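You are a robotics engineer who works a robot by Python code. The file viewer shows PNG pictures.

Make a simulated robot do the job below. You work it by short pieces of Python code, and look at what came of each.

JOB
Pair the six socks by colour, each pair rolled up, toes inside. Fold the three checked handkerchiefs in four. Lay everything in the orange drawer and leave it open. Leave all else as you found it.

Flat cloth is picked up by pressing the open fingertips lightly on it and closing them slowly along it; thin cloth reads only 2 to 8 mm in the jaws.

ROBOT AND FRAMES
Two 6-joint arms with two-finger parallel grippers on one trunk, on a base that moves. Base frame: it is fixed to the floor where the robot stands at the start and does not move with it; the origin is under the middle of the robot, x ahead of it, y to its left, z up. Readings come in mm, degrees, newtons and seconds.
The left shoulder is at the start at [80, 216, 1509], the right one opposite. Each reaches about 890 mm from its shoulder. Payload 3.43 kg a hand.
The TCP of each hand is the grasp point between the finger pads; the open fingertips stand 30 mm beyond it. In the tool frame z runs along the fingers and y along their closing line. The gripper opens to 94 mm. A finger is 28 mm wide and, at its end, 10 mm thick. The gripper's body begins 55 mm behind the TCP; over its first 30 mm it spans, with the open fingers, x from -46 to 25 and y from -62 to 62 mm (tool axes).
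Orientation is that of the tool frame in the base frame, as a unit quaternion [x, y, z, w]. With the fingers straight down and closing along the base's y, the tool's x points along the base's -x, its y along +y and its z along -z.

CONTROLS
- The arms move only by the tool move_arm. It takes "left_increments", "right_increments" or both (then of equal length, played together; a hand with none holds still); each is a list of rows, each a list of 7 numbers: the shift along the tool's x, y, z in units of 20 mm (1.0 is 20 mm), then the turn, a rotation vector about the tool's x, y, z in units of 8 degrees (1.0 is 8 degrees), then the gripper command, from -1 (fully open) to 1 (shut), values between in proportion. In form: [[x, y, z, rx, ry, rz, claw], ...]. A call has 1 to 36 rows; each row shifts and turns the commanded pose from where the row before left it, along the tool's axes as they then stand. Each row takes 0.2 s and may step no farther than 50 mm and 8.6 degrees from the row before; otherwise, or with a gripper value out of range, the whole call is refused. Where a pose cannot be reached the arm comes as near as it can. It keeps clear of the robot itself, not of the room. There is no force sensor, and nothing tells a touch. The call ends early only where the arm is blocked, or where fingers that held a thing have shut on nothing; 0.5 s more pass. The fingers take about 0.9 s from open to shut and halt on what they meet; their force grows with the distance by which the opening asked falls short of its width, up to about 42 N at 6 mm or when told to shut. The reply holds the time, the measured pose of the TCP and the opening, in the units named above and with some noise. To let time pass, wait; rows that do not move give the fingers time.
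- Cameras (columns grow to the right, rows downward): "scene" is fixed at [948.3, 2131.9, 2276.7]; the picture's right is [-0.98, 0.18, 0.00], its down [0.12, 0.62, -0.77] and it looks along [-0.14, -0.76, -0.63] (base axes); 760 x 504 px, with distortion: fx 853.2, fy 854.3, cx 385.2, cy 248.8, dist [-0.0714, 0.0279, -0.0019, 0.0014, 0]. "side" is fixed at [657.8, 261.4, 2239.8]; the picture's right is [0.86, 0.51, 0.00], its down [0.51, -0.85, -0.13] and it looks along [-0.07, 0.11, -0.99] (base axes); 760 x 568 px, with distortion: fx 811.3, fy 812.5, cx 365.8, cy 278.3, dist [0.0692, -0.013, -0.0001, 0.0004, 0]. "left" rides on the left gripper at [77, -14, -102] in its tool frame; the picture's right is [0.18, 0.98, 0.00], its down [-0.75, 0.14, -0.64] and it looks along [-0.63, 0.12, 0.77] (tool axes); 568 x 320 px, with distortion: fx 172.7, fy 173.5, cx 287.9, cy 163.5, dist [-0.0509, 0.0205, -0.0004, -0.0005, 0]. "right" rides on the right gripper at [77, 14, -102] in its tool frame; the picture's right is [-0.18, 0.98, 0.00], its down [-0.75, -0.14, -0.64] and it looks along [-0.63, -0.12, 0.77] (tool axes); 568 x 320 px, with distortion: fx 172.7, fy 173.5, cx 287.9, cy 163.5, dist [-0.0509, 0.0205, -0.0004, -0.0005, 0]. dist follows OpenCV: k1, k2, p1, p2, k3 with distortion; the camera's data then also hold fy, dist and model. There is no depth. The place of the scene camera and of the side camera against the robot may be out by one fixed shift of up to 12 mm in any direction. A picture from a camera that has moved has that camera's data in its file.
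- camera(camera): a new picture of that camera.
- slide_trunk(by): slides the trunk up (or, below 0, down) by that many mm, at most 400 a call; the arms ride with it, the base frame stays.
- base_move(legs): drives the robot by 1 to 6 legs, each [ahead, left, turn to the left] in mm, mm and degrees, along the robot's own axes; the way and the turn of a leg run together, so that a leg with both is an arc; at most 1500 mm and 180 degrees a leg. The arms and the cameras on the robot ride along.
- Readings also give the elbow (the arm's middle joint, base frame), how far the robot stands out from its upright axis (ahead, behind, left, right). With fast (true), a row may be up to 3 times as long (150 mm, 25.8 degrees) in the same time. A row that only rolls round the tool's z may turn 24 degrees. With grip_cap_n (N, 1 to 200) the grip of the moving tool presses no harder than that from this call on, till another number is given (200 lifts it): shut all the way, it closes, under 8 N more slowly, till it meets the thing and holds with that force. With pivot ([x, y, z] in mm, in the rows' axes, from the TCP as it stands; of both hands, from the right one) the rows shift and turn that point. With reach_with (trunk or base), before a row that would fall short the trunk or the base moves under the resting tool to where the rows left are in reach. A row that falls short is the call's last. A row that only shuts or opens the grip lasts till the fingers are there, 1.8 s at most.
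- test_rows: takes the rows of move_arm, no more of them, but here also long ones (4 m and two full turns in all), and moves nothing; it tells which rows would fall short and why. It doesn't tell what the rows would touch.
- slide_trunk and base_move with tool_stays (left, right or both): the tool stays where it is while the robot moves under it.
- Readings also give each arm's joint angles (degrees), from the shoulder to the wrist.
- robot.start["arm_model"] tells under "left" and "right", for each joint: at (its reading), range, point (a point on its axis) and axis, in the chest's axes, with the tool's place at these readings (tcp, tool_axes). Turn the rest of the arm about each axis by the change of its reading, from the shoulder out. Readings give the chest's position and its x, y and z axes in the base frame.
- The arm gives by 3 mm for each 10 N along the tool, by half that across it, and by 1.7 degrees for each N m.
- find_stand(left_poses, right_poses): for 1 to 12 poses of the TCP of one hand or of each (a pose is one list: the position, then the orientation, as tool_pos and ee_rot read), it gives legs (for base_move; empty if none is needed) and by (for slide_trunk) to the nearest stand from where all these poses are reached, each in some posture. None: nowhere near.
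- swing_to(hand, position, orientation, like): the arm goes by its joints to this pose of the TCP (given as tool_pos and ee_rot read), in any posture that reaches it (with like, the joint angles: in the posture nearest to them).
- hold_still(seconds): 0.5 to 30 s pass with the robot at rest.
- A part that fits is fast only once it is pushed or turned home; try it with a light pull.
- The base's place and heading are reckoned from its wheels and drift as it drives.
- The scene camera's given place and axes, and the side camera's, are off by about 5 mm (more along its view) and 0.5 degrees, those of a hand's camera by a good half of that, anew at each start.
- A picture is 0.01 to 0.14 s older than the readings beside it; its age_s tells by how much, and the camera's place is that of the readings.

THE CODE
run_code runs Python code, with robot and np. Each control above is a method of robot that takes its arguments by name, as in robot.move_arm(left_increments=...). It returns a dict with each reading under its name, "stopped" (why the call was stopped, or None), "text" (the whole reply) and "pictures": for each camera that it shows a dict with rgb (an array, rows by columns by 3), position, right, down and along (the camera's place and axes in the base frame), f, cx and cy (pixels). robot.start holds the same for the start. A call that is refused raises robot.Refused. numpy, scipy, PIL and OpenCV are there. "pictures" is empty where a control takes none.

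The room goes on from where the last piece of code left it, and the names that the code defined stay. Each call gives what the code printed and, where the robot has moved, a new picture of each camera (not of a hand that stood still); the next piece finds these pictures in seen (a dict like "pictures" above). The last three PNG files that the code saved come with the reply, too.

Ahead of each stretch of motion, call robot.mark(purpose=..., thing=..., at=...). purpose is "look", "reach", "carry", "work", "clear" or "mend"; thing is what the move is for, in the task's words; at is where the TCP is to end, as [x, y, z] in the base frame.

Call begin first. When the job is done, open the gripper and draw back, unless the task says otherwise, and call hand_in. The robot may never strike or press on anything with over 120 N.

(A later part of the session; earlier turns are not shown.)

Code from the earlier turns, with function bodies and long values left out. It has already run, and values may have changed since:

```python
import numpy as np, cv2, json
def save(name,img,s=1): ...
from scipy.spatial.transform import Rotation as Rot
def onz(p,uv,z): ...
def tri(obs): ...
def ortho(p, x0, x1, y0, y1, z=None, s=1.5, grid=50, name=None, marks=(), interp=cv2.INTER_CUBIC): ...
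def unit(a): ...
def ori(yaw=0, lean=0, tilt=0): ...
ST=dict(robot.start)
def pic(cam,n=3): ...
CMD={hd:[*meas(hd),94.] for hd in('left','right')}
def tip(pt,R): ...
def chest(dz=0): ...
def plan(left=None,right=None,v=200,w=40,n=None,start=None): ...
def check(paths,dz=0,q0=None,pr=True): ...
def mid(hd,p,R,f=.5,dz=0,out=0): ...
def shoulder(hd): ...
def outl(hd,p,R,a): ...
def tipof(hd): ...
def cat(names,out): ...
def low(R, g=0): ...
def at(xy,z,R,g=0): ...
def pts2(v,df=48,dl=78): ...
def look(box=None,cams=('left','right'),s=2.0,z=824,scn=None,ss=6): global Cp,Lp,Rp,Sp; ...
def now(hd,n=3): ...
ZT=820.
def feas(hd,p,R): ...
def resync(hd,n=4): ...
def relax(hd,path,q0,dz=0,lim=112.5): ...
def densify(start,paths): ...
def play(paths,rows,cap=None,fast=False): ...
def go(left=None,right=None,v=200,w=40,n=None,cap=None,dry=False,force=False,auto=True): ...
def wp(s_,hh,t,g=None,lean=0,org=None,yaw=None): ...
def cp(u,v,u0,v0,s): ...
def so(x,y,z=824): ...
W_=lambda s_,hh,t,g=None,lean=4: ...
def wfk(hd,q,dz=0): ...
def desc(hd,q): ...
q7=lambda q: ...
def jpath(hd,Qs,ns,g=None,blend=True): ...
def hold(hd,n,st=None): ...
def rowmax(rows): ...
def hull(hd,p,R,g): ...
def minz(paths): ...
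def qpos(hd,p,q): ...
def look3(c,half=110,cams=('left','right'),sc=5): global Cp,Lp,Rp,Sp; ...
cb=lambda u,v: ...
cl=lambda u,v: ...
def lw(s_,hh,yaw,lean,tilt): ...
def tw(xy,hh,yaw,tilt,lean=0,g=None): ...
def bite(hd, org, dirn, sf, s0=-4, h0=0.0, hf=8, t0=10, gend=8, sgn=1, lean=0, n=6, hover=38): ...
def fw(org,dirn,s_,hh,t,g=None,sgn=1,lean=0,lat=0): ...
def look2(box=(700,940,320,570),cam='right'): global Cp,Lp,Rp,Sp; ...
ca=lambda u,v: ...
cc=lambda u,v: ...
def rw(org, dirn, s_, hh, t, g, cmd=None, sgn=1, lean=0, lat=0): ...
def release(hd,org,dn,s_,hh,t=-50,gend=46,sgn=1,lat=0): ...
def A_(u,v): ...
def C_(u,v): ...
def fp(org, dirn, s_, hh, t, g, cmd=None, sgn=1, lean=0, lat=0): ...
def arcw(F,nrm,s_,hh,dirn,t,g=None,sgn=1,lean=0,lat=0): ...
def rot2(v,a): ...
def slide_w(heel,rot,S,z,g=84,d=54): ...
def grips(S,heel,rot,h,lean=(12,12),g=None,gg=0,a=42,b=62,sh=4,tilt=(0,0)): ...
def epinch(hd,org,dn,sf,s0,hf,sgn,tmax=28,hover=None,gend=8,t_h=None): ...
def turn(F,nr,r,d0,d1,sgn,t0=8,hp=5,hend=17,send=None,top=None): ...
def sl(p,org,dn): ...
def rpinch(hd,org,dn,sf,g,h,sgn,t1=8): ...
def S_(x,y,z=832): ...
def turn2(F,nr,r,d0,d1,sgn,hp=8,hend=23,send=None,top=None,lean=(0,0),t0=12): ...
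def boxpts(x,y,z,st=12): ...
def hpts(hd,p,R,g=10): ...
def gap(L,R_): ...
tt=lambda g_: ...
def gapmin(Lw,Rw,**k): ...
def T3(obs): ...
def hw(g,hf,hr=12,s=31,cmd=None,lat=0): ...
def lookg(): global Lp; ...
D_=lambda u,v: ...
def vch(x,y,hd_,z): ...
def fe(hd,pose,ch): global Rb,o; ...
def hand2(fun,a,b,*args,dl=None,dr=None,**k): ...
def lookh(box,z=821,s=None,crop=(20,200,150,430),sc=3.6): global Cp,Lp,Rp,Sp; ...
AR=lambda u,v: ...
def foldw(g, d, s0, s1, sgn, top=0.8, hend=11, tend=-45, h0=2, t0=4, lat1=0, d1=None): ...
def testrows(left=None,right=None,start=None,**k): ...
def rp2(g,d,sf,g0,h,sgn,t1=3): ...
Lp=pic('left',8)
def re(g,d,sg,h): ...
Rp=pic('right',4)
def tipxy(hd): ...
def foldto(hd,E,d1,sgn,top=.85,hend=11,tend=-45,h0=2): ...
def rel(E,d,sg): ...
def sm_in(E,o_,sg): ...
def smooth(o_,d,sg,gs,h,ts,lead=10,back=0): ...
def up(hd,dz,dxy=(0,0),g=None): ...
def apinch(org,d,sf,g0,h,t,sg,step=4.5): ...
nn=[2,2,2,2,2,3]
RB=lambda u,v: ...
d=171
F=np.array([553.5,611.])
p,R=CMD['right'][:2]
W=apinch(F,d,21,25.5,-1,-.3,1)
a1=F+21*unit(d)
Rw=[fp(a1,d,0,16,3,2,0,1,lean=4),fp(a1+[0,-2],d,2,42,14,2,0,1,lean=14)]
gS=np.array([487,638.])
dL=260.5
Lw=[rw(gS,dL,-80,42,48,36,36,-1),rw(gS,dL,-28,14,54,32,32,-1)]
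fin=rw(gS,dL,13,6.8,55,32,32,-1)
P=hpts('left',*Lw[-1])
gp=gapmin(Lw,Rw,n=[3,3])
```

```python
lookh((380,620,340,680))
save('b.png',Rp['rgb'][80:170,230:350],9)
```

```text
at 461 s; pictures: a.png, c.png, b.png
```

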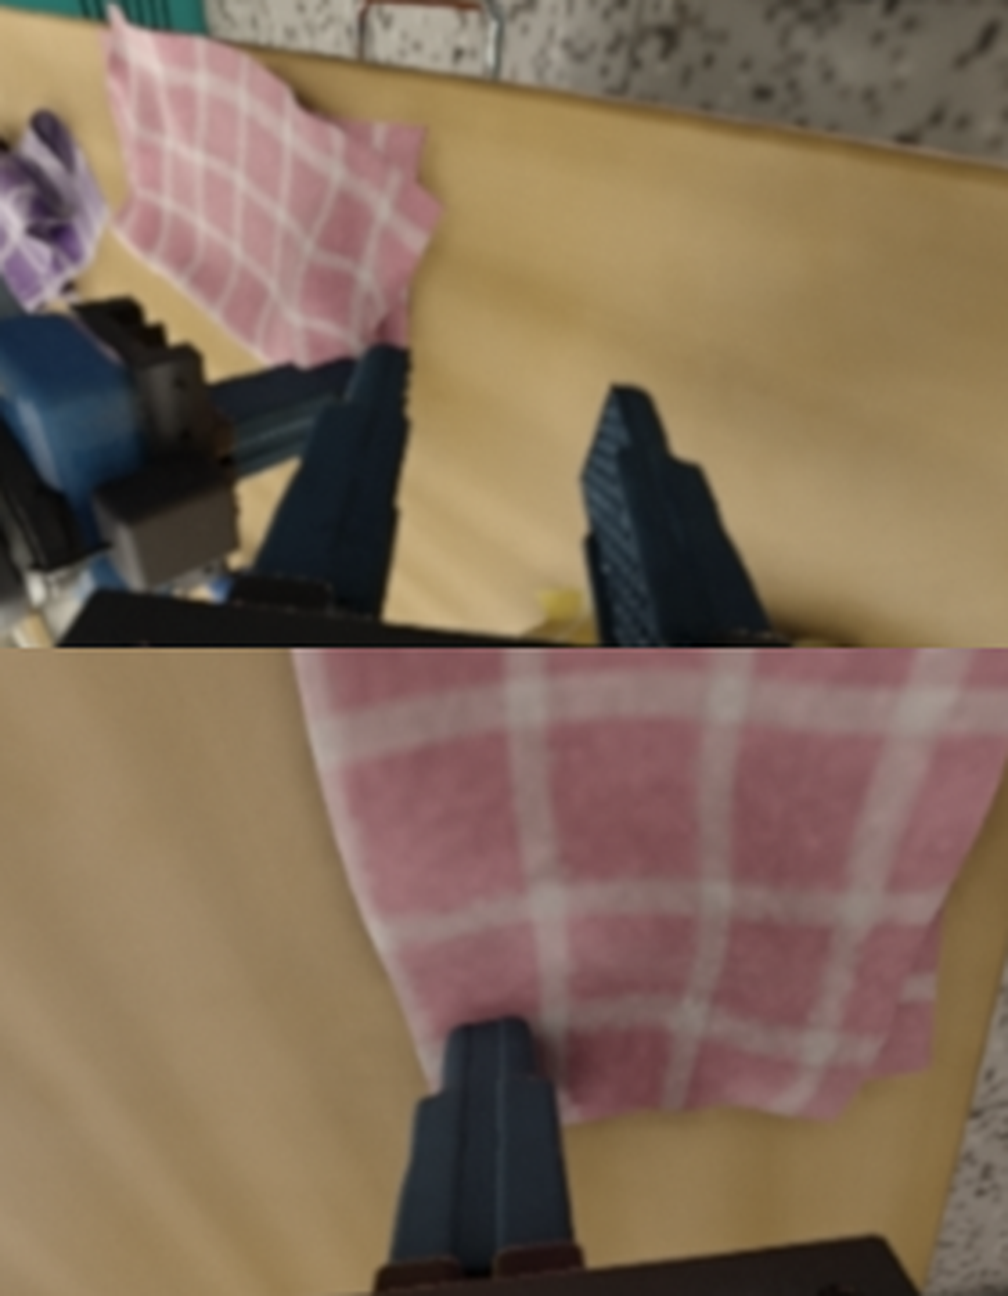

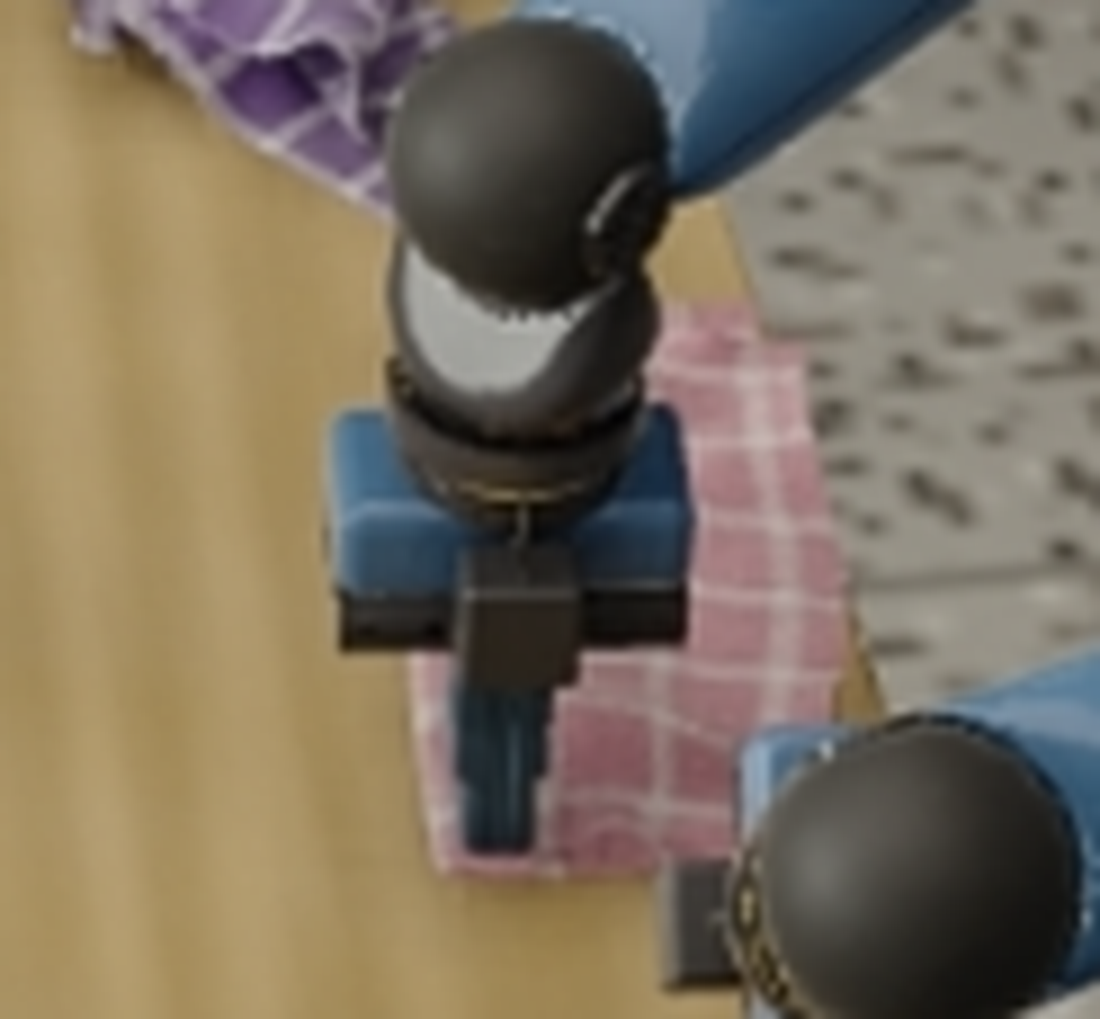

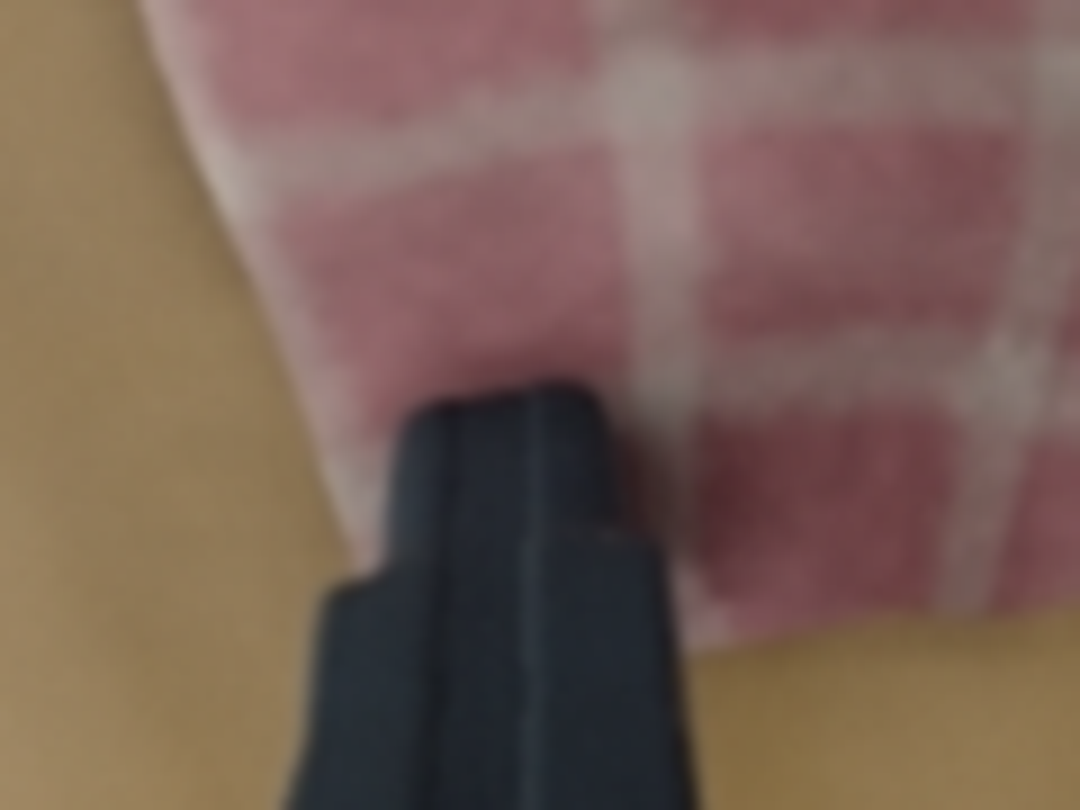

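```python
def edge_x(y): return 386+(y-100)*(50/890)
print([round(edge_x(y),1) for y in (410,660,880,990)])
Sp=pic('side',4);Cp=pic('scene',4)
ortho(Sp,380,760,720,1060,z=820,s=2.6,grid=20,name='b.png')
ortho(Cp,380,760,720,1060,z=820,s=2.6,grid=20,name='c.png')
for by in (800,880):
  for cz in (1431,1500):
    ch=vch(48+(by-550)*.054,by,-3.1,cz);print('base',by,cz)
    for nm,x,h,t in (('hang',410,205,40),('hang2',410,205,30),('low',400,130,25),('drag',580,135,10),('drag0',580,135,0),('end',452,1,0)):
        print('  ',nm,fe('left',fp((x+6,995),-3.3,0,h,t,2,0,1),ch)[:2],fe('right',fp((x-6,780),-3.3,0,h,t,2,0,-1),ch)[:2])
    for nm,y,h,t in (('grip',992,0,65),('hang',760,250,60),('hang',625,240,60),('mid',480,110,40),('end',607,10,45)):
        print('   L',nm,fe('left',fw((edge_x(y)+42,y),266.7,0,h,t,2,-1),ch)[:2])
```

```text
[403.4, 417.5, 429.8, 436.0]
base 800 1431
   hang ([-1, -39, 147, 0, -71, -90], np.float64(23.6)) ([-63, -13, 135, -35, -99, -40], np.float64(0.1))
   hang2 ([0, -30, 147, 0, -91, -90], np.float64(26.0)) ([-56, -9, 135, -26, -107, -46], np.float64(0.0))
   low ([-1, -32, 139, 0, -82, -90], np.float64(0.1)) ([-54, -13, 126, -20, -98, -41], np.float64(0.0))
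   drag ([1, 9, 108, 0, -106, -91], np.float64(0.0)) ([-30, 17, 96, -5, -104, -62], np.float64(0.1))
   drag0 ([1, 15, 100, 0, -115, -91], np.float64(0.0)) ([-27, 23, 88, 0, -111, -62], np.float64(0.1))
   end ([0, -8, 103, 0, -95, -90], np.float64(0.0)) ([-35, 3, 91, 0, -94, -54], np.float64(0.1))
   L grip ([33, 13, 52, 52, -106, -38], np.float64(0.0))
   L hang ([-5, -1, 120, 61, -100, 27], np.float64(0.0))
   L hang ([-27, 4, 112, 51, -82, 36], np.float64(0.0))
   L mid ([-48, 22, 75, 28, -68, 44], np.float64(0.0))
   L end ([-34, 8, 75, 42, -61, 20], np.float64(0.0))
base 800 1500
   hang ([-1, -41, 138, 0, -57, -90], np.float64(0.0)) ([-63, -17, 125, -35, -87, -32], np.float64(0.0))
   hang2 ([0, -34, 139, 0, -76, -90], np.float64(0.1)) ([-56, -13, 126, -25, -95, -40], np.float64(0.0))
   low ([-1, -33, 127, 0, -69, -89], np.float64(0.0)) ([-54, -15, 115, -20, -86, -37], np.float64(0.0))
   drag ([1, 6, 98, 0, -94, -91], np.float64(0.0)) ([-30, 15, 86, -5, -93, -61], np.float64(0.0))
   drag0 ([1, 13, 90, 0, -103, -91], np.float64(0.0)) ([-27, 21, 78, 0, -99, -62], np.float64(0.1))
   end ([0, -7, 89, 0, -82, -90], np.float64(0.0)) ([-35, 4, 77, 0, -81, -54], np.float64(0.1))
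   L grip ([33, 22, 25, 49, -94, -52], np.float64(16.2))
   L hang ([-5, -4, 110, 60, -94, 16], np.float64(0.0))
   L hang ([-27, 2, 102, 53, -75, 26], np.float64(0.1))
   L mid ([-48, 23, 61, 31, -56, 37], np.float64(0.0))
   L end ([-34, 13, 54, 50, -50, 6], np.float64(0.0))
base 880 1431
   hang ([-36, -33, 147, -22, -81, -57], np.float64(2.9)) ([-50, -26, 143, -30, -90, -47], np.float64(0.0))
   hang2 ([-29, -25, 147, -14, -96, -66], np.float64(6.7)) ([-43, -19, 144, -20, -101, -55], np.float64(0.0))
   low ([-28, -28, 137, -11, -87, -64], np.float64(0.0)) ([-41, -23, 134, -16, -92, -52], np.float64(0.2))
   drag ([-10, 10, 106, -2, -106, -80], np.float64(0.0)) ([-20, 12, 103, -4, -106, -71], np.float64(0.0))
   drag0 ([-10, 16, 99, 0, -114, -81], np.float64(0.0)) ([-18, 18, 95, 0, -113, -71], np.float64(0.0))
   end ([-15, -7, 101, 0, -95, -76], np.float64(0.0)) ([-24, -4, 98, 0, -95, -66], np.float64(0.0))
   L grip ([22, 6, 62, 58, -99, -30], np.float64(0.0))
   L hang ([-19, 2, 117, 55, -90, 33], np.float64(0.0))
   L hang ([-37, 11, 103, 46, -74, 41], np.float64(0.1))
   L mid ([-54, 34, 55, 27, -58, 46], np.float64(0.0))
   L end ([-43, 17, 62, 41, -53, 25], np.float64(0.1))
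base 880 1500
   hang ([-36, -36, 136, -24, -68, -52], np.float64(0.0)) ([-50, -29, 133, -31, -78, -40], np.float64(0.0))
   hang2 ([-29, -30, 137, -14, -81, -62], np.float64(0.0)) ([-43, -24, 134, -20, -87, -50], np.float64(0.2))
   low ([-28, -29, 125, -12, -74, -61], np.float64(0.2)) ([-41, -24, 122, -17, -79, -48], np.float64(0.1))
   drag ([-10, 7, 97, -2, -94, -80], np.float64(0.0)) ([-20, 10, 93, -3, -94, -70], np.float64(0.0))
   drag0 ([-10, 13, 89, 0, -103, -81], np.float64(0.1)) ([-18, 16, 85, 0, -102, -71], np.float64(0.0))
   end ([-15, -5, 87, 0, -82, -76], np.float64(0.1)) ([-24, -2, 84, 0, -82, -66], np.float64(0.0))
   L grip ([22, 19, 26, 57, -87, -49], np.float64(0.1))
   L hang ([-19, -1, 107, 56, -83, 23], np.float64(0.0))
   L hang ([-37, 8, 94, 49, -66, 31], np.float64(0.1))
   L mid ([-54, 40, 32, 34, -43, 34], np.float64(0.0))
   L end ([-43, 25, 35, 55, -40, 5], np.float64(0.1))
at 461 s; pictures: b.png, c.png
```

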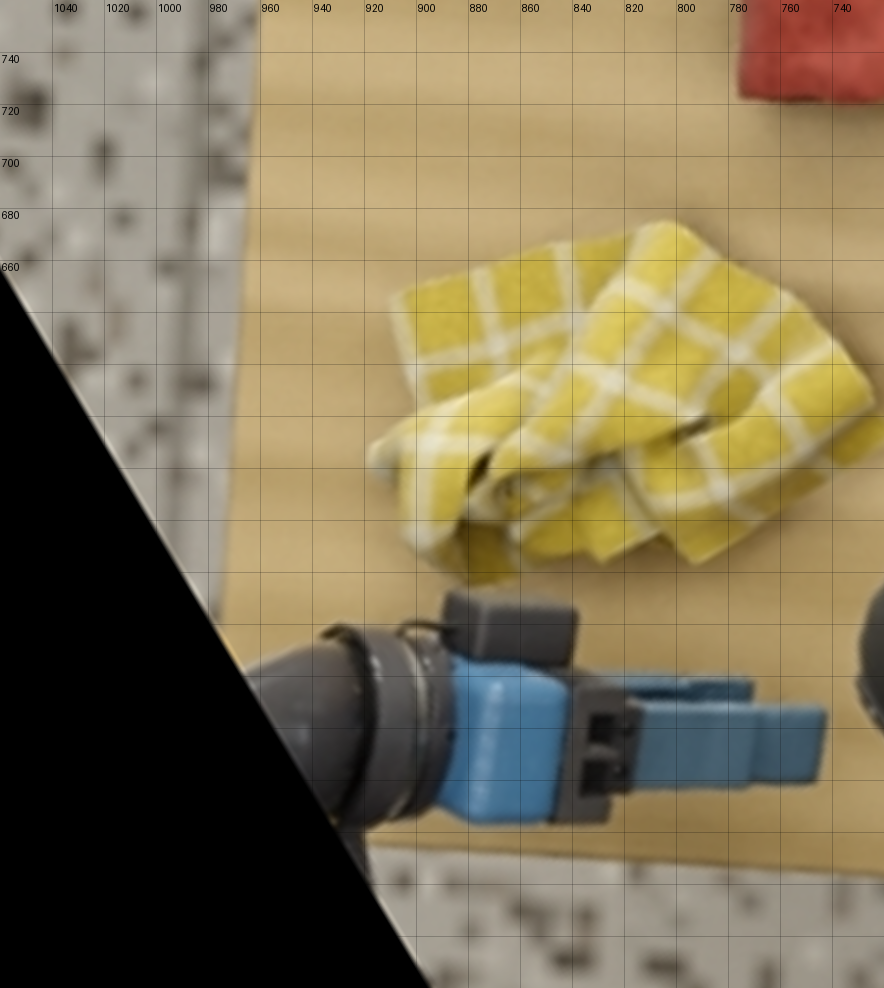

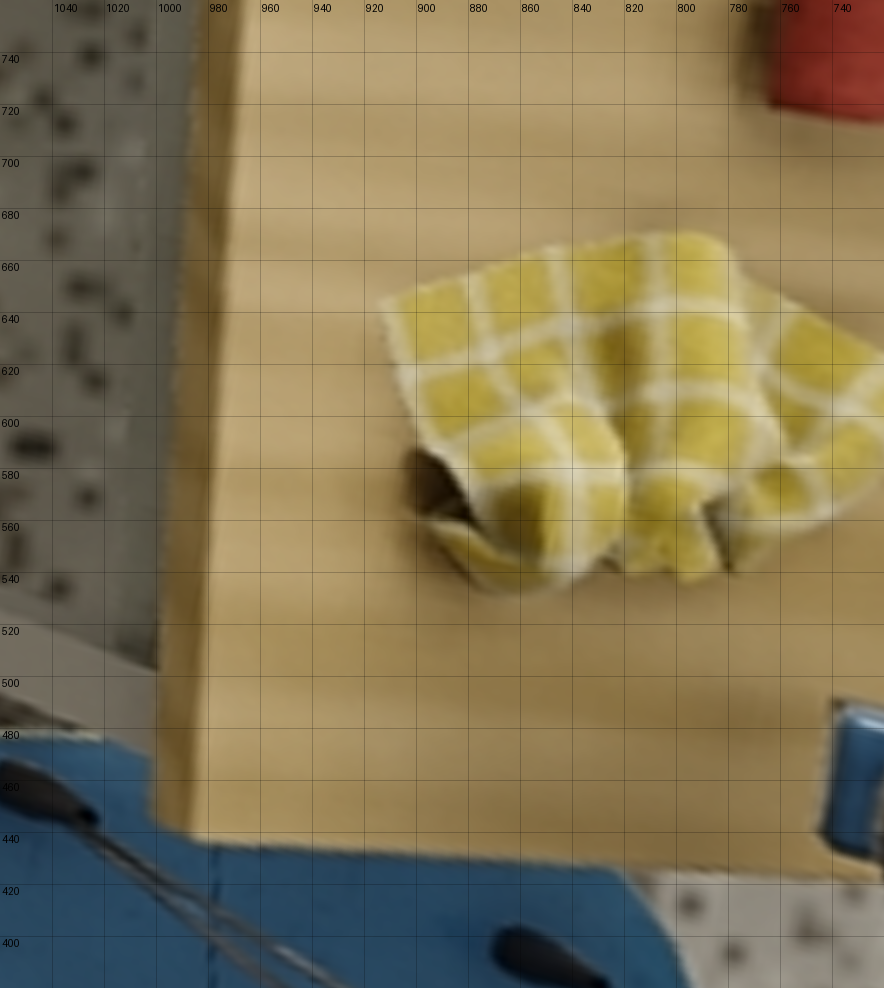

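```python
dA=-11
hB=rw((400,438),dA,18,28,0,34,None,-1);hA=rw((447,634),dA,18,28,0,34,None,1)
pr,Rr=CMD['right'][:2];pl,Rl=CMD['left'][:2]
Rw=[(pr+[0,-2,24],Rr,10),((pr+hB[0])/2+[0,0,32],ori(80),26),(hB[0]+[4,8,8],hB[1],34),hB]
Lw=[(pl+[0,0,4],sl(Rl,hA[1],.08),42),(pl*.75+hA[0]*.25+[0,0,18],sl(Rl,hA[1],.45),38),(pl*.25+hA[0]*.75+[0,0,18],sl(Rl,hA[1],.82),34),hA]
nn=[1,5,5,3]
gp=gapmin(Lw,Rw,n=nn);print(gp);assert gp.min()>=20
robot.mark(purpose='mend',thing='pink checked handkerchief',at=hA[0].round().tolist())
go(left=Lw,right=Rw,n=nn)
lookh((380,620,340,680))
```

```text
Traceback (most recent call last):
  File "code192", line 5, in <module>
    Lw=[(pl+[0,0,4],sl(Rl,hA[1],.08),42),(pl*.75+hA[0]*.25+[0,0,18],sl(Rl,hA[1],.45),38),(pl*.25+hA[0]*.75+[0,0,18],sl(Rl,hA[1],.82),34),hA]
                    ~~^^^^^^^^^^^^^^
  File "code75", line 3, in sl
    def sl(p,org,dn): d=np.array(p[:2])-org;return round(float(d@unit(dn)),1),round(float(d@unit(dn+90)),1)
                        ~~~~~~~~~~~~~~~^~~~
ValueError: operands could not be broadcast together with shapes (2,3) (3,3)
at 461 s; pictures: none, as the robot has not moved
```

```python
def slerp(A,B,f): return A@Rot.from_rotvec(Rot.from_matrix(A.T@B).as_rotvec()*f).as_matrix()
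def mix(a,b,f,dz=0,fr=None,g=None): return (a[0]*(1-f)+b[0]*f+np.array([0,0,dz]),slerp(a[1],b[1],f if fr is None else fr),b[2] if g is None else g)
cl=CMD['left']
Lw=[mix(cl,hA,0,4,.07,42),mix(cl,hA,.25,18,.45,38),mix(cl,hA,.75,18,.82,34),hA]
nn=[1,5,5,3]
gp=gapmin(Lw,Rw,n=nn);print(gp);assert gp.min()>=20
robot.mark(purpose='mend',thing='pink checked handkerchief',at=hA[0].round().tolist())
go(left=Lw,right=Rw,n=nn)
lookh((380,620,340,680))
```

```text
[ 49.  58.  73.  86.  97. 105. 112. 119. 125. 127. 125. 118. 111. 109.]
left extra lean max 4.5 end 0.0
left rows 14 err 0.0@1 qmin [ -19.    2.   90.    0. -112.  -79.] qmax [ 21.   6.  99.  37. -99. -25.] dq 6.0 elbowz 1071
right rows 14 err 0.2@10 qmin [ -37.   -3.   65.   -0. -101.  -62.] qmax [-20.  25. 103.   0. -89. -47.] dq 6.0 elbowz 1068
  left t 464.6 [482.7 628.4 878.7] dev [1.3 1.1 0.7] rot 0.3 open 34.6 q [-18.   2.  97.   0. -99. -80.] chest z 1431.6
  right t 464.6 [434.4 429.9 880.4] dev [ 0.  -1.4  2.4] rot 0.2 open 34.9 q [ -20.   -4.  103.    0. -100.  -62.] chest z 1431.6
at 465 s; pictures: scene, right, left, side, a.png, b.png, c.png
```

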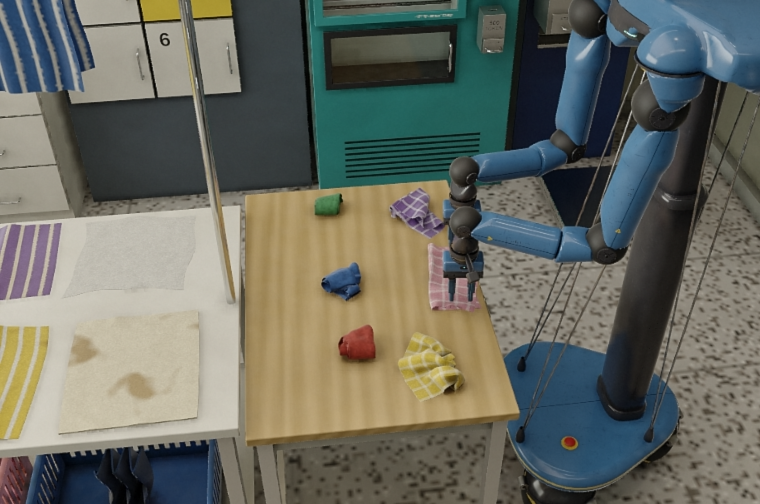

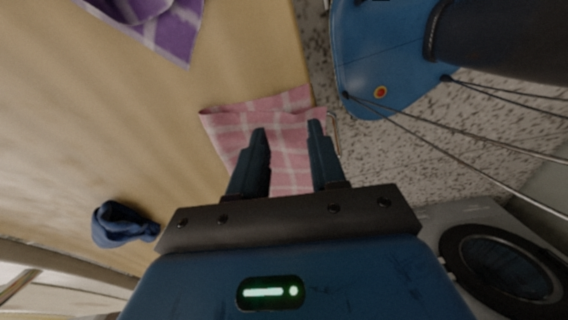

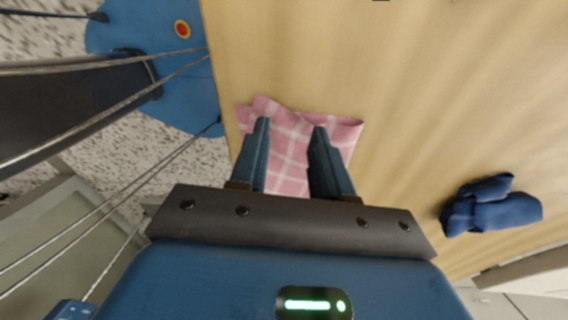

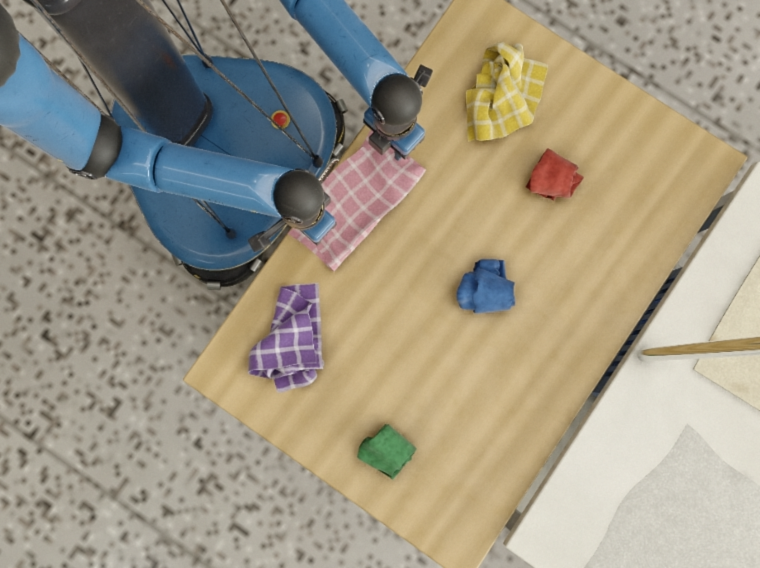

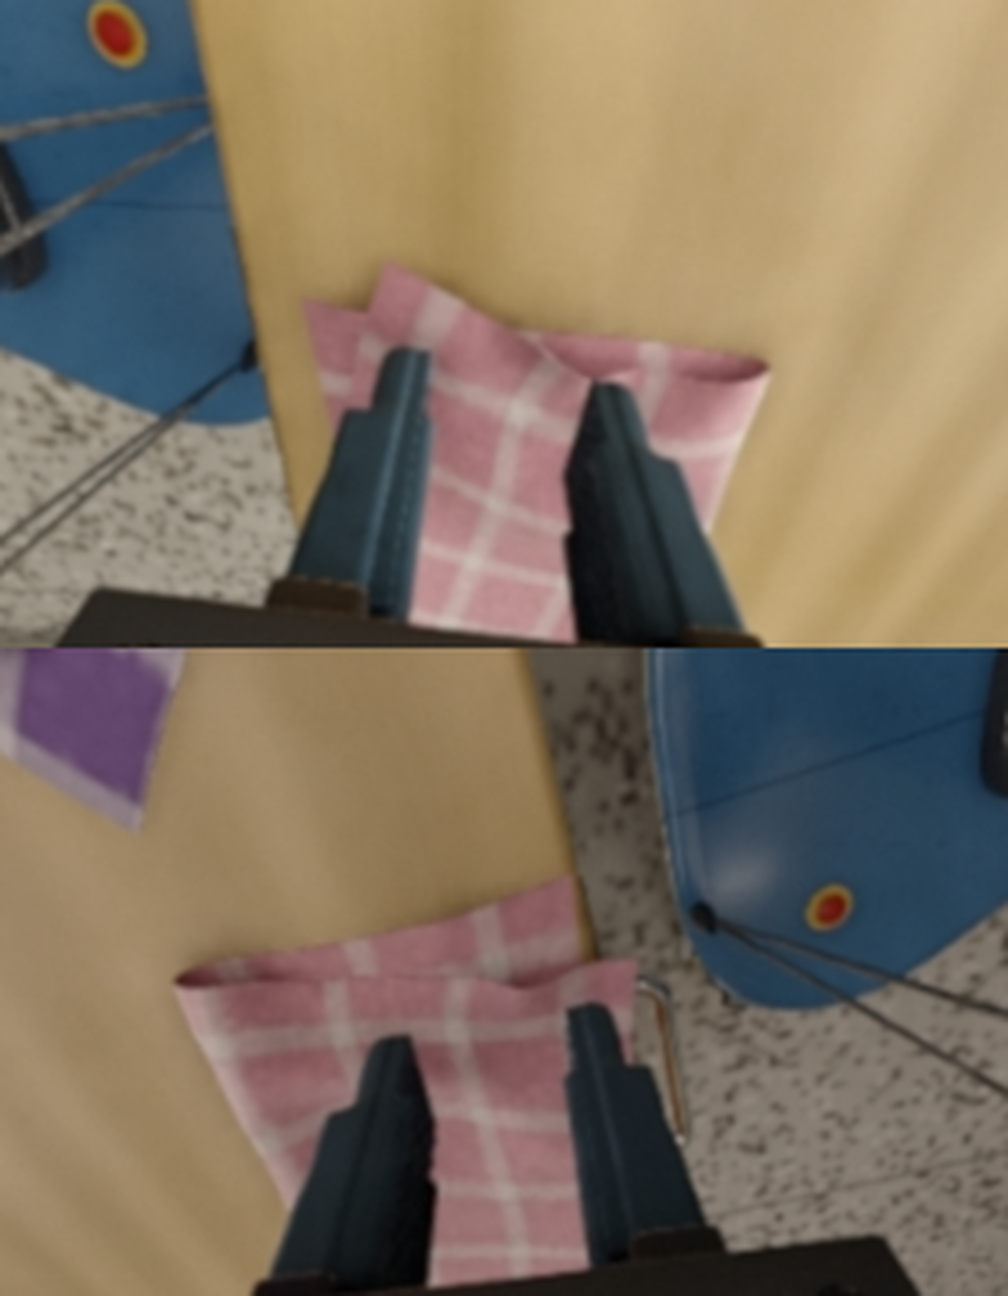

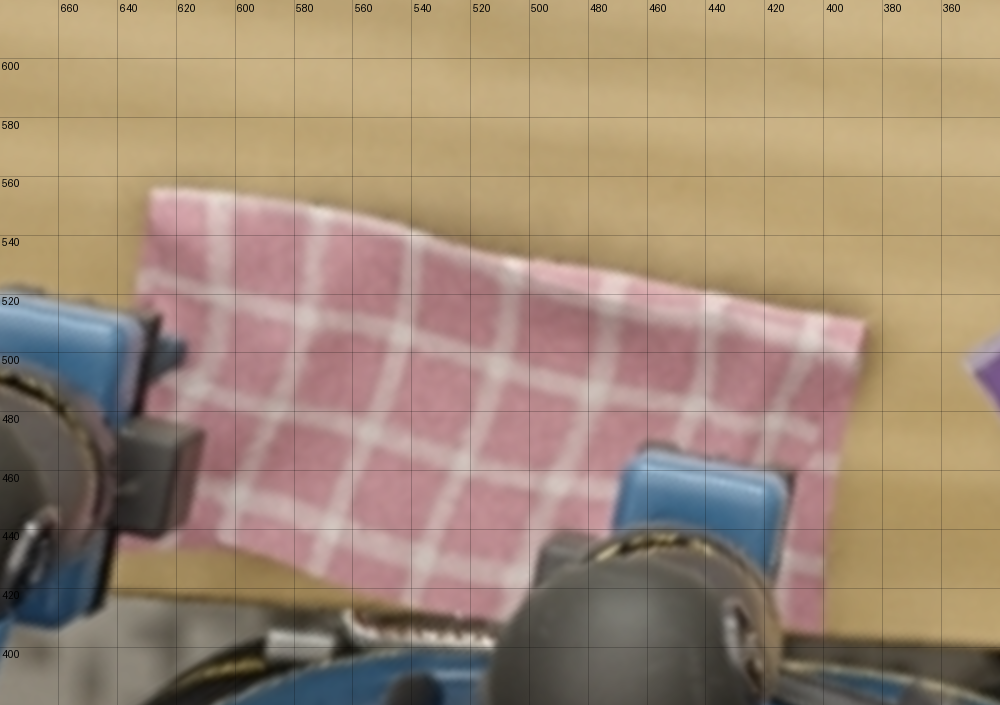

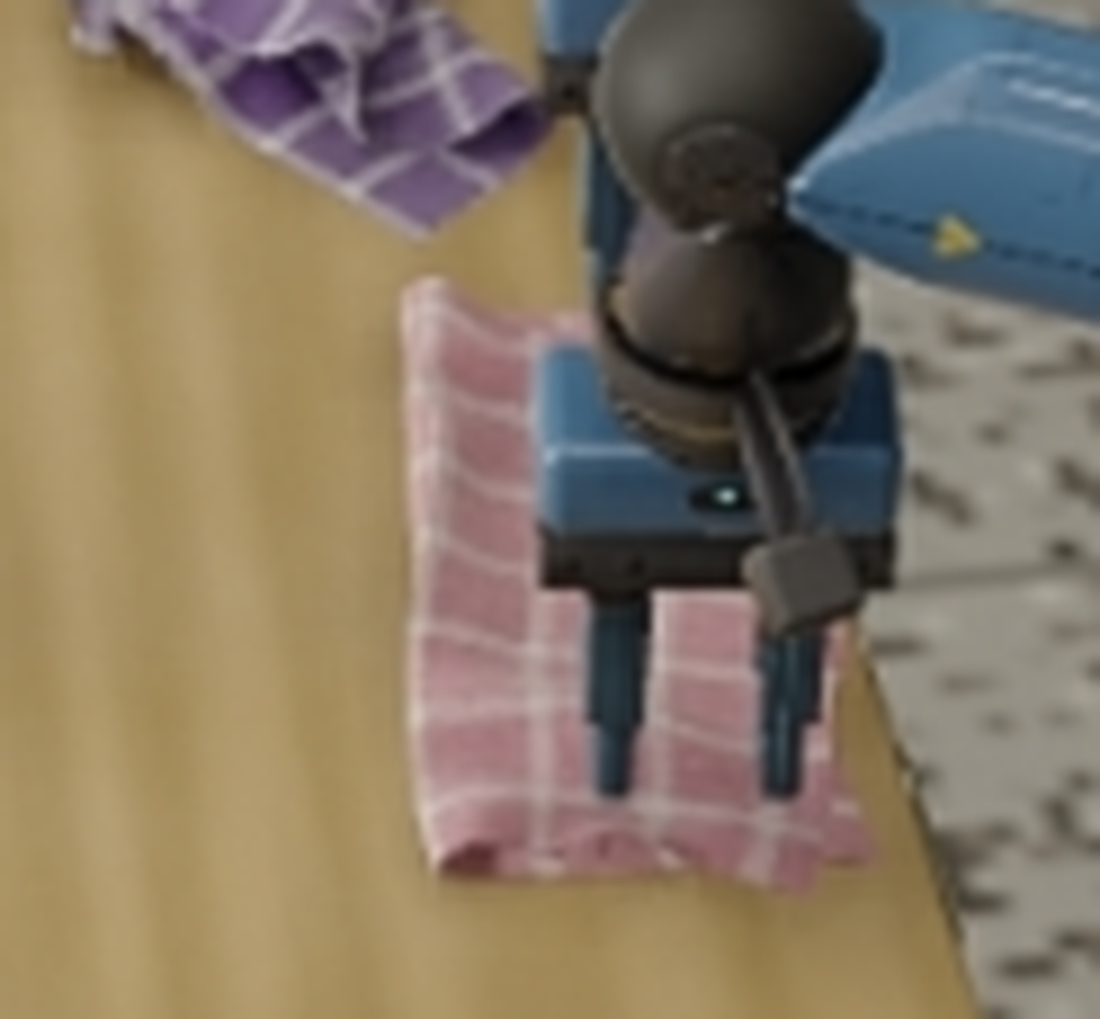

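```python
f=lambda p,fn,pts,z:[onz(p,fn(*q),z)[:2].round(1).tolist() for q in pts]
print('A corner',tri([(Lp,A_(388,262)),(Cp,C_(812,890))]))
print('top left edge',f(Lp,A_,[(388,262),(450,293),(520,332),(588,378)],824))
print('top near edge',f(Lp,A_,[(368,310),(355,380)],823))
print('bottom',f(Lp,A_,[(303,300),(325,400),(520,330),(770,368)],821.5))
print('B corner',tri([(Rp,AR(637,962)),(Cp,C_(803,340))]))
print('top right edge',f(Rp,AR,[(637,962),(580,966),(530,988),(460,978),(335,978)],825))
print('top near',f(Rp,AR,[(632,1050)],823))
print('bottom',f(Rp,AR,[(572,876),(582,960),(485,905),(175,980)],821.5))
print('table edge',f(Rp,AR,[(520,655),(560,810),(597,955)],820),f(Lp,A_,[(195,5),(250,300),(297,530)],820))
```

```text
A corner (array([453.9, 655.3, 819.9]), [np.float64(2.1), np.float64(2.1)])
top left edge [[456.6, 656.2], [471.1, 648.4], [488.5, 638.0], [507.1, 624.7]]
top near edge [[449.9, 644.1], [443.5, 624.6]]
bottom [[433.4, 646.5], [433.6, 617.8], [488.6, 637.5], [557.6, 626.0]]
B corner (array([393.9, 428.5, 823.9]), [np.float64(0.4), np.float64(0.4)])
top right edge [[394.4, 427.9], [408.6, 423.6], [422.9, 424.6], [439.3, 415.2], [470.3, 403.0]]
top near [[401.8, 454.1]]
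bottom [[403.9, 402.5], [407.8, 423.7], [426.4, 401.2], [513.2, 388.0]]
table edge [[401.0, 357.7], [402.2, 387.9], [403.6, 424.5]] [[423.7, 705.6], [419.2, 646.3], [414.3, 568.3]]
at 465 s; pictures: none, as the robot has not moved
```

```python
def spinch(w,step=4.6):
    p,R,g=w;gs=list(np.arange(g-step,5,-step))+[0,0,0]
    return [(p+[0,0,-.06*(i+1)],R,x) for i,x in enumerate(gs)]
oA=np.array([448.1,640.5]);oB=np.array([399,444.3])
wA=rw(oA,-24,20,-2.2,0,34,None,1);wB=rw(oB,-17,20,-2.2,0,34,None,-1)
robot.mark(purpose='reach',thing='pink checked handkerchief',at=wA[0].round().tolist())
go(left=[(wA[0]+[0,0,14],wA[1],34),wA],right=[(wB[0]+[0,0,14],wB[1],34),wB],n=[2,2])
a,b=spinch(wA),spinch(wB)
go(left=a,right=b,n=[1]*len(a))
lookh((380,620,340,680))
```

```text
left rows 4 err 0.2@1 qmin [-19.   2.  91.   0. -98. -92.] qmax [-19.   2.  96.   0. -93. -86.] dq 6.0 elbowz 1071
right rows 4 err 0.2@1 qmin [-21.  -3.  97.  -0. -98. -59.] qmax [-20.  -3. 102.  -0. -94. -56.] dq 3.0 elbowz 1068
  left t 466.1 [483.5 626.1 852.2] dev [1.6 0.6 4.4] rot 0.3 open 33.4 q [-19.   2.  92.  -0. -94. -92.] chest z 1431.7
  right t 466.1 [434.7 432.7 852.1] dev [ 0.3 -0.8  4.3] rot 0.4 open 34.0 q [-20.  -3.  98.  -0. -94. -56.] chest z 1431.7
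left rows 9 err 0.3@4 qmin [-19.   2.  91.   0. -93. -92.] qmax [-19.   2.  91.   0. -93. -92.] dq 0.0 elbowz 1072
right rows 9 err 0.3@4 qmin [-21.  -3.  97.   0. -94. -56.] qmax [-21.  -3.  97.   0. -94. -56.] dq 0.0 elbowz 1068
  left t 470.3 [483.7 626.1 852.2] dev [1.8 0.6 4.9] rot 0.4 open 1.3 q [-18.   2.  92.   0. -94. -92.] chest z 1431.6
  right t 470.3 [433.9 432.9 852.1] dev [-0.5 -0.6  4.8] rot 0.4 open 0.0 q [-20.  -4.  98.   0. -94. -56.] chest z 1431.6
at 470 s; pictures: scene, right, left, side, a.png, b.png, c.png
```

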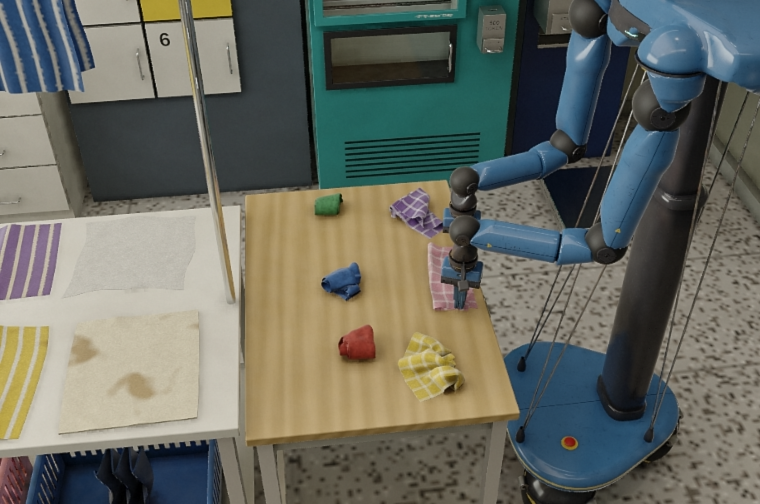

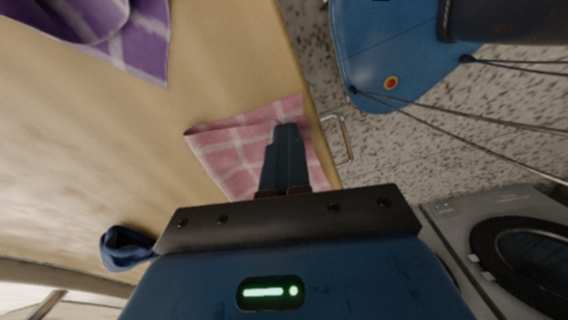

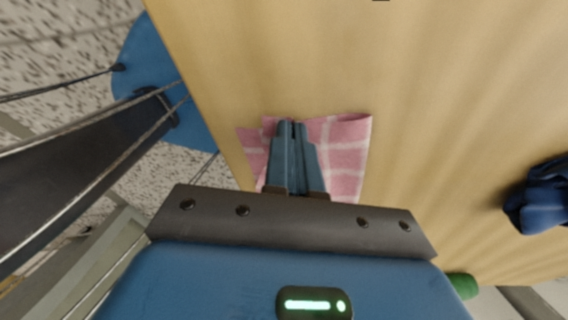

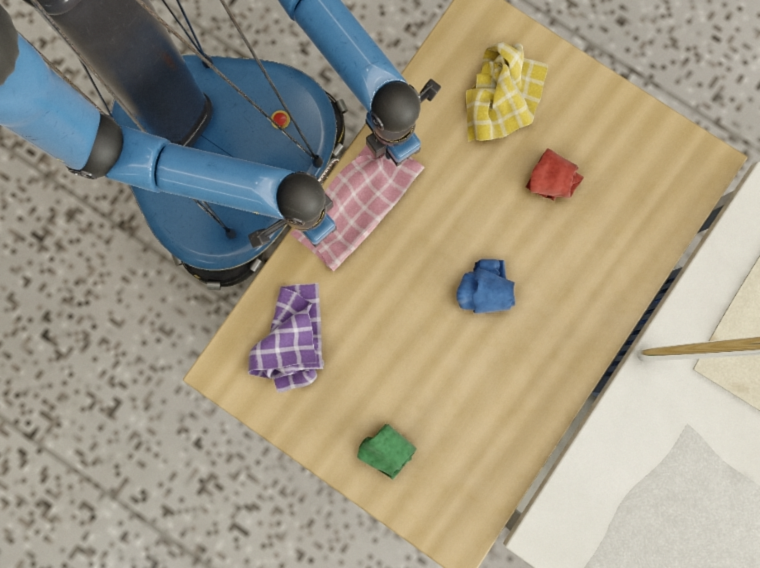

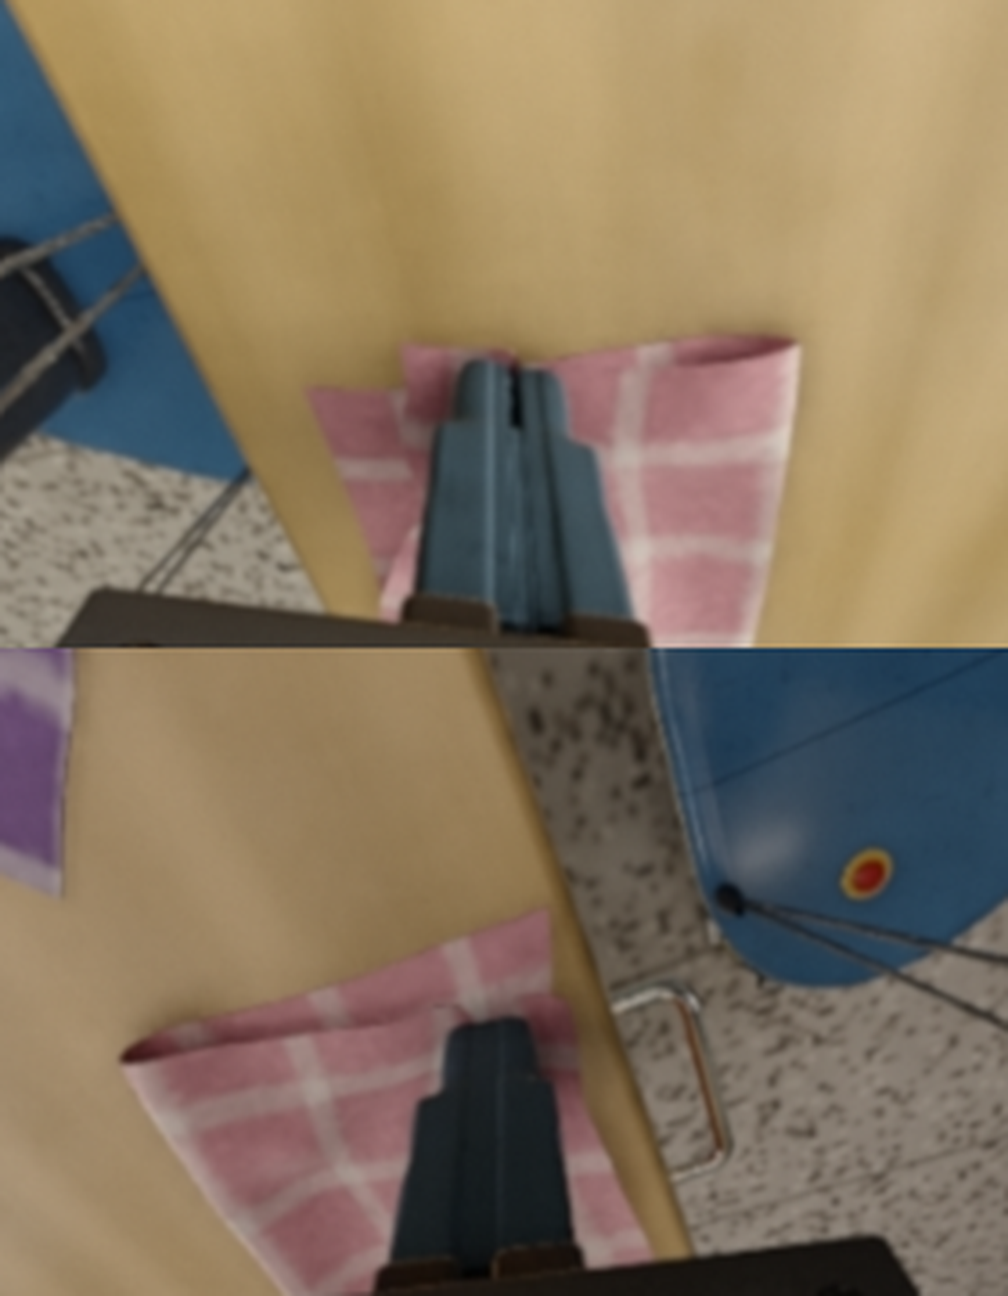

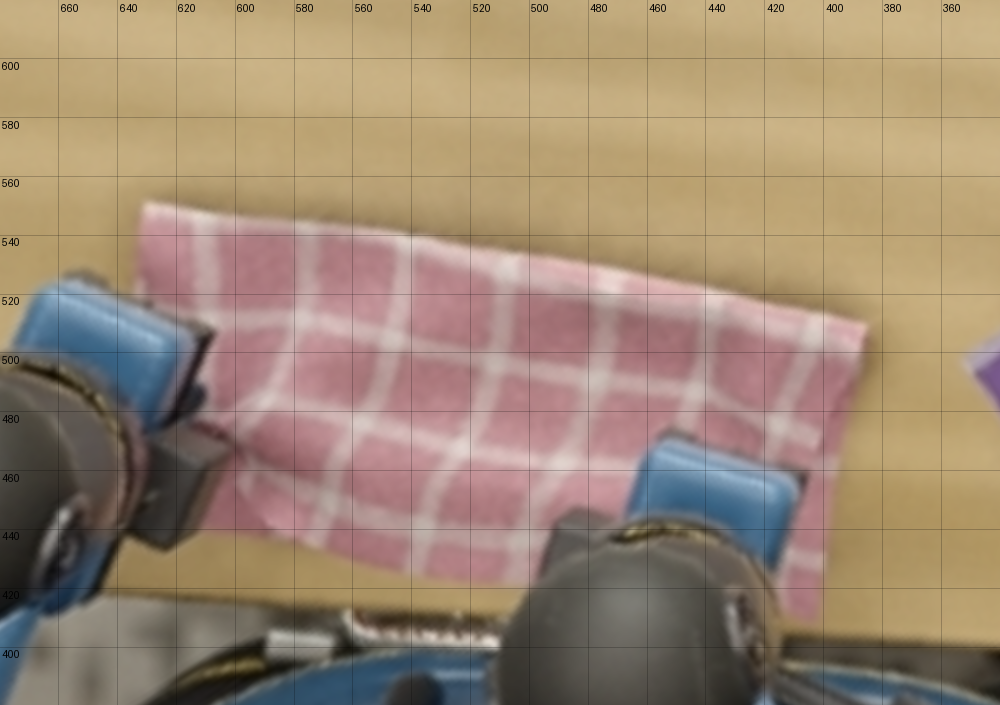

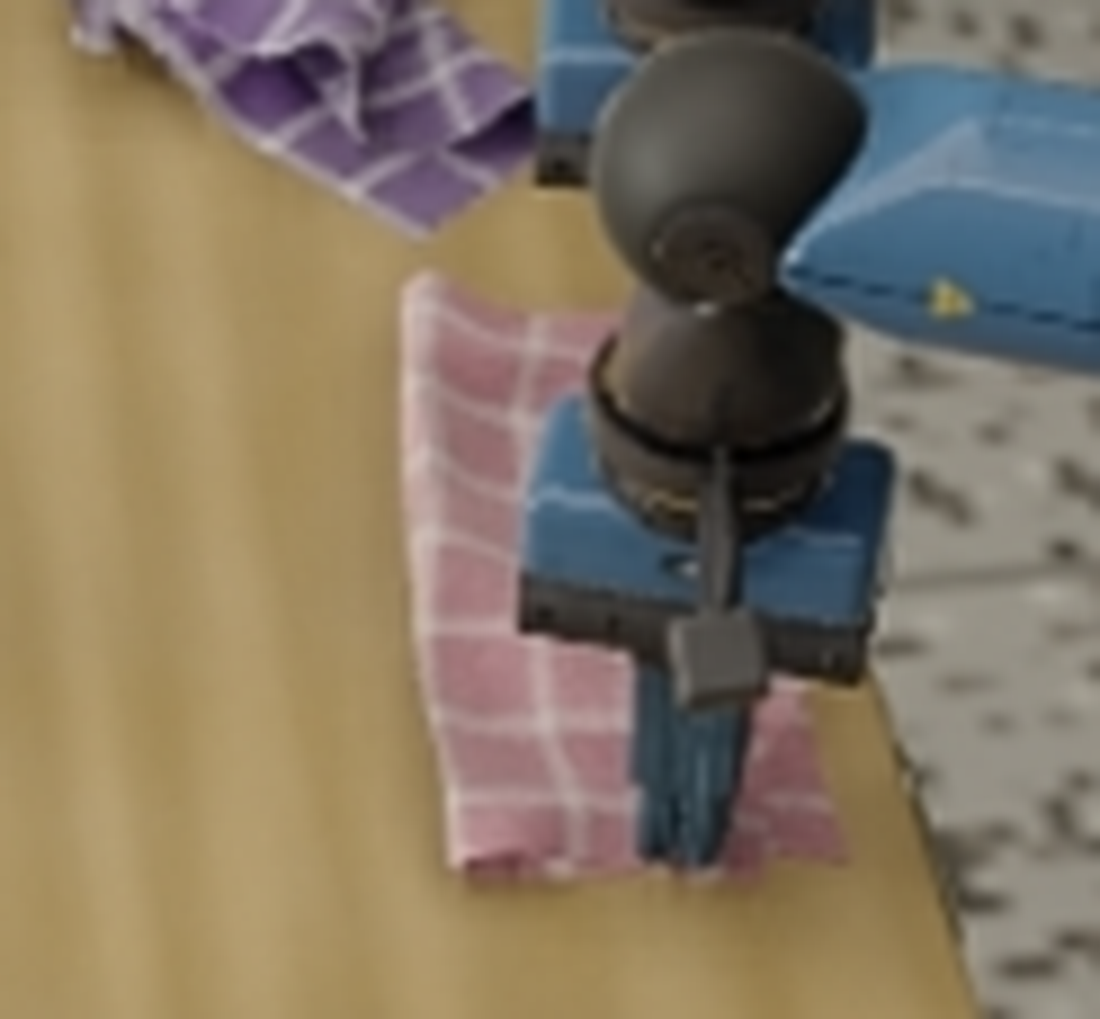

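```python
for hd in ('left','right'):
    T=[]
    for i in range(4):
        p,R=now(hd,5);T.append([np.degrees(np.arcsin(R[2,1])),np.degrees(np.arcsin(R[2,0])),p[2]])
    print(hd,np.round(T,2).tolist(),'tool y dir',R[:2,1].round(2))
save('a.png',Lp['rgb'][90:170,220:390],6);save('b.png',Rp['rgb'][80:180,170:340],6)
```

```text
left [[0.27, -0.08, 851.87], [0.27, -0.08, 851.87], [0.27, -0.08, 851.87], [0.27, -0.08, 851.87]] tool y dir [ 0.9 -0.4]
right [[-0.35, -0.2, 851.26], [-0.35, -0.2, 851.26], [-0.35, -0.2, 851.26], [-0.35, -0.2, 851.26]] tool y dir [-1.   0.3]
at 470 s; pictures: a.png, b.png
```

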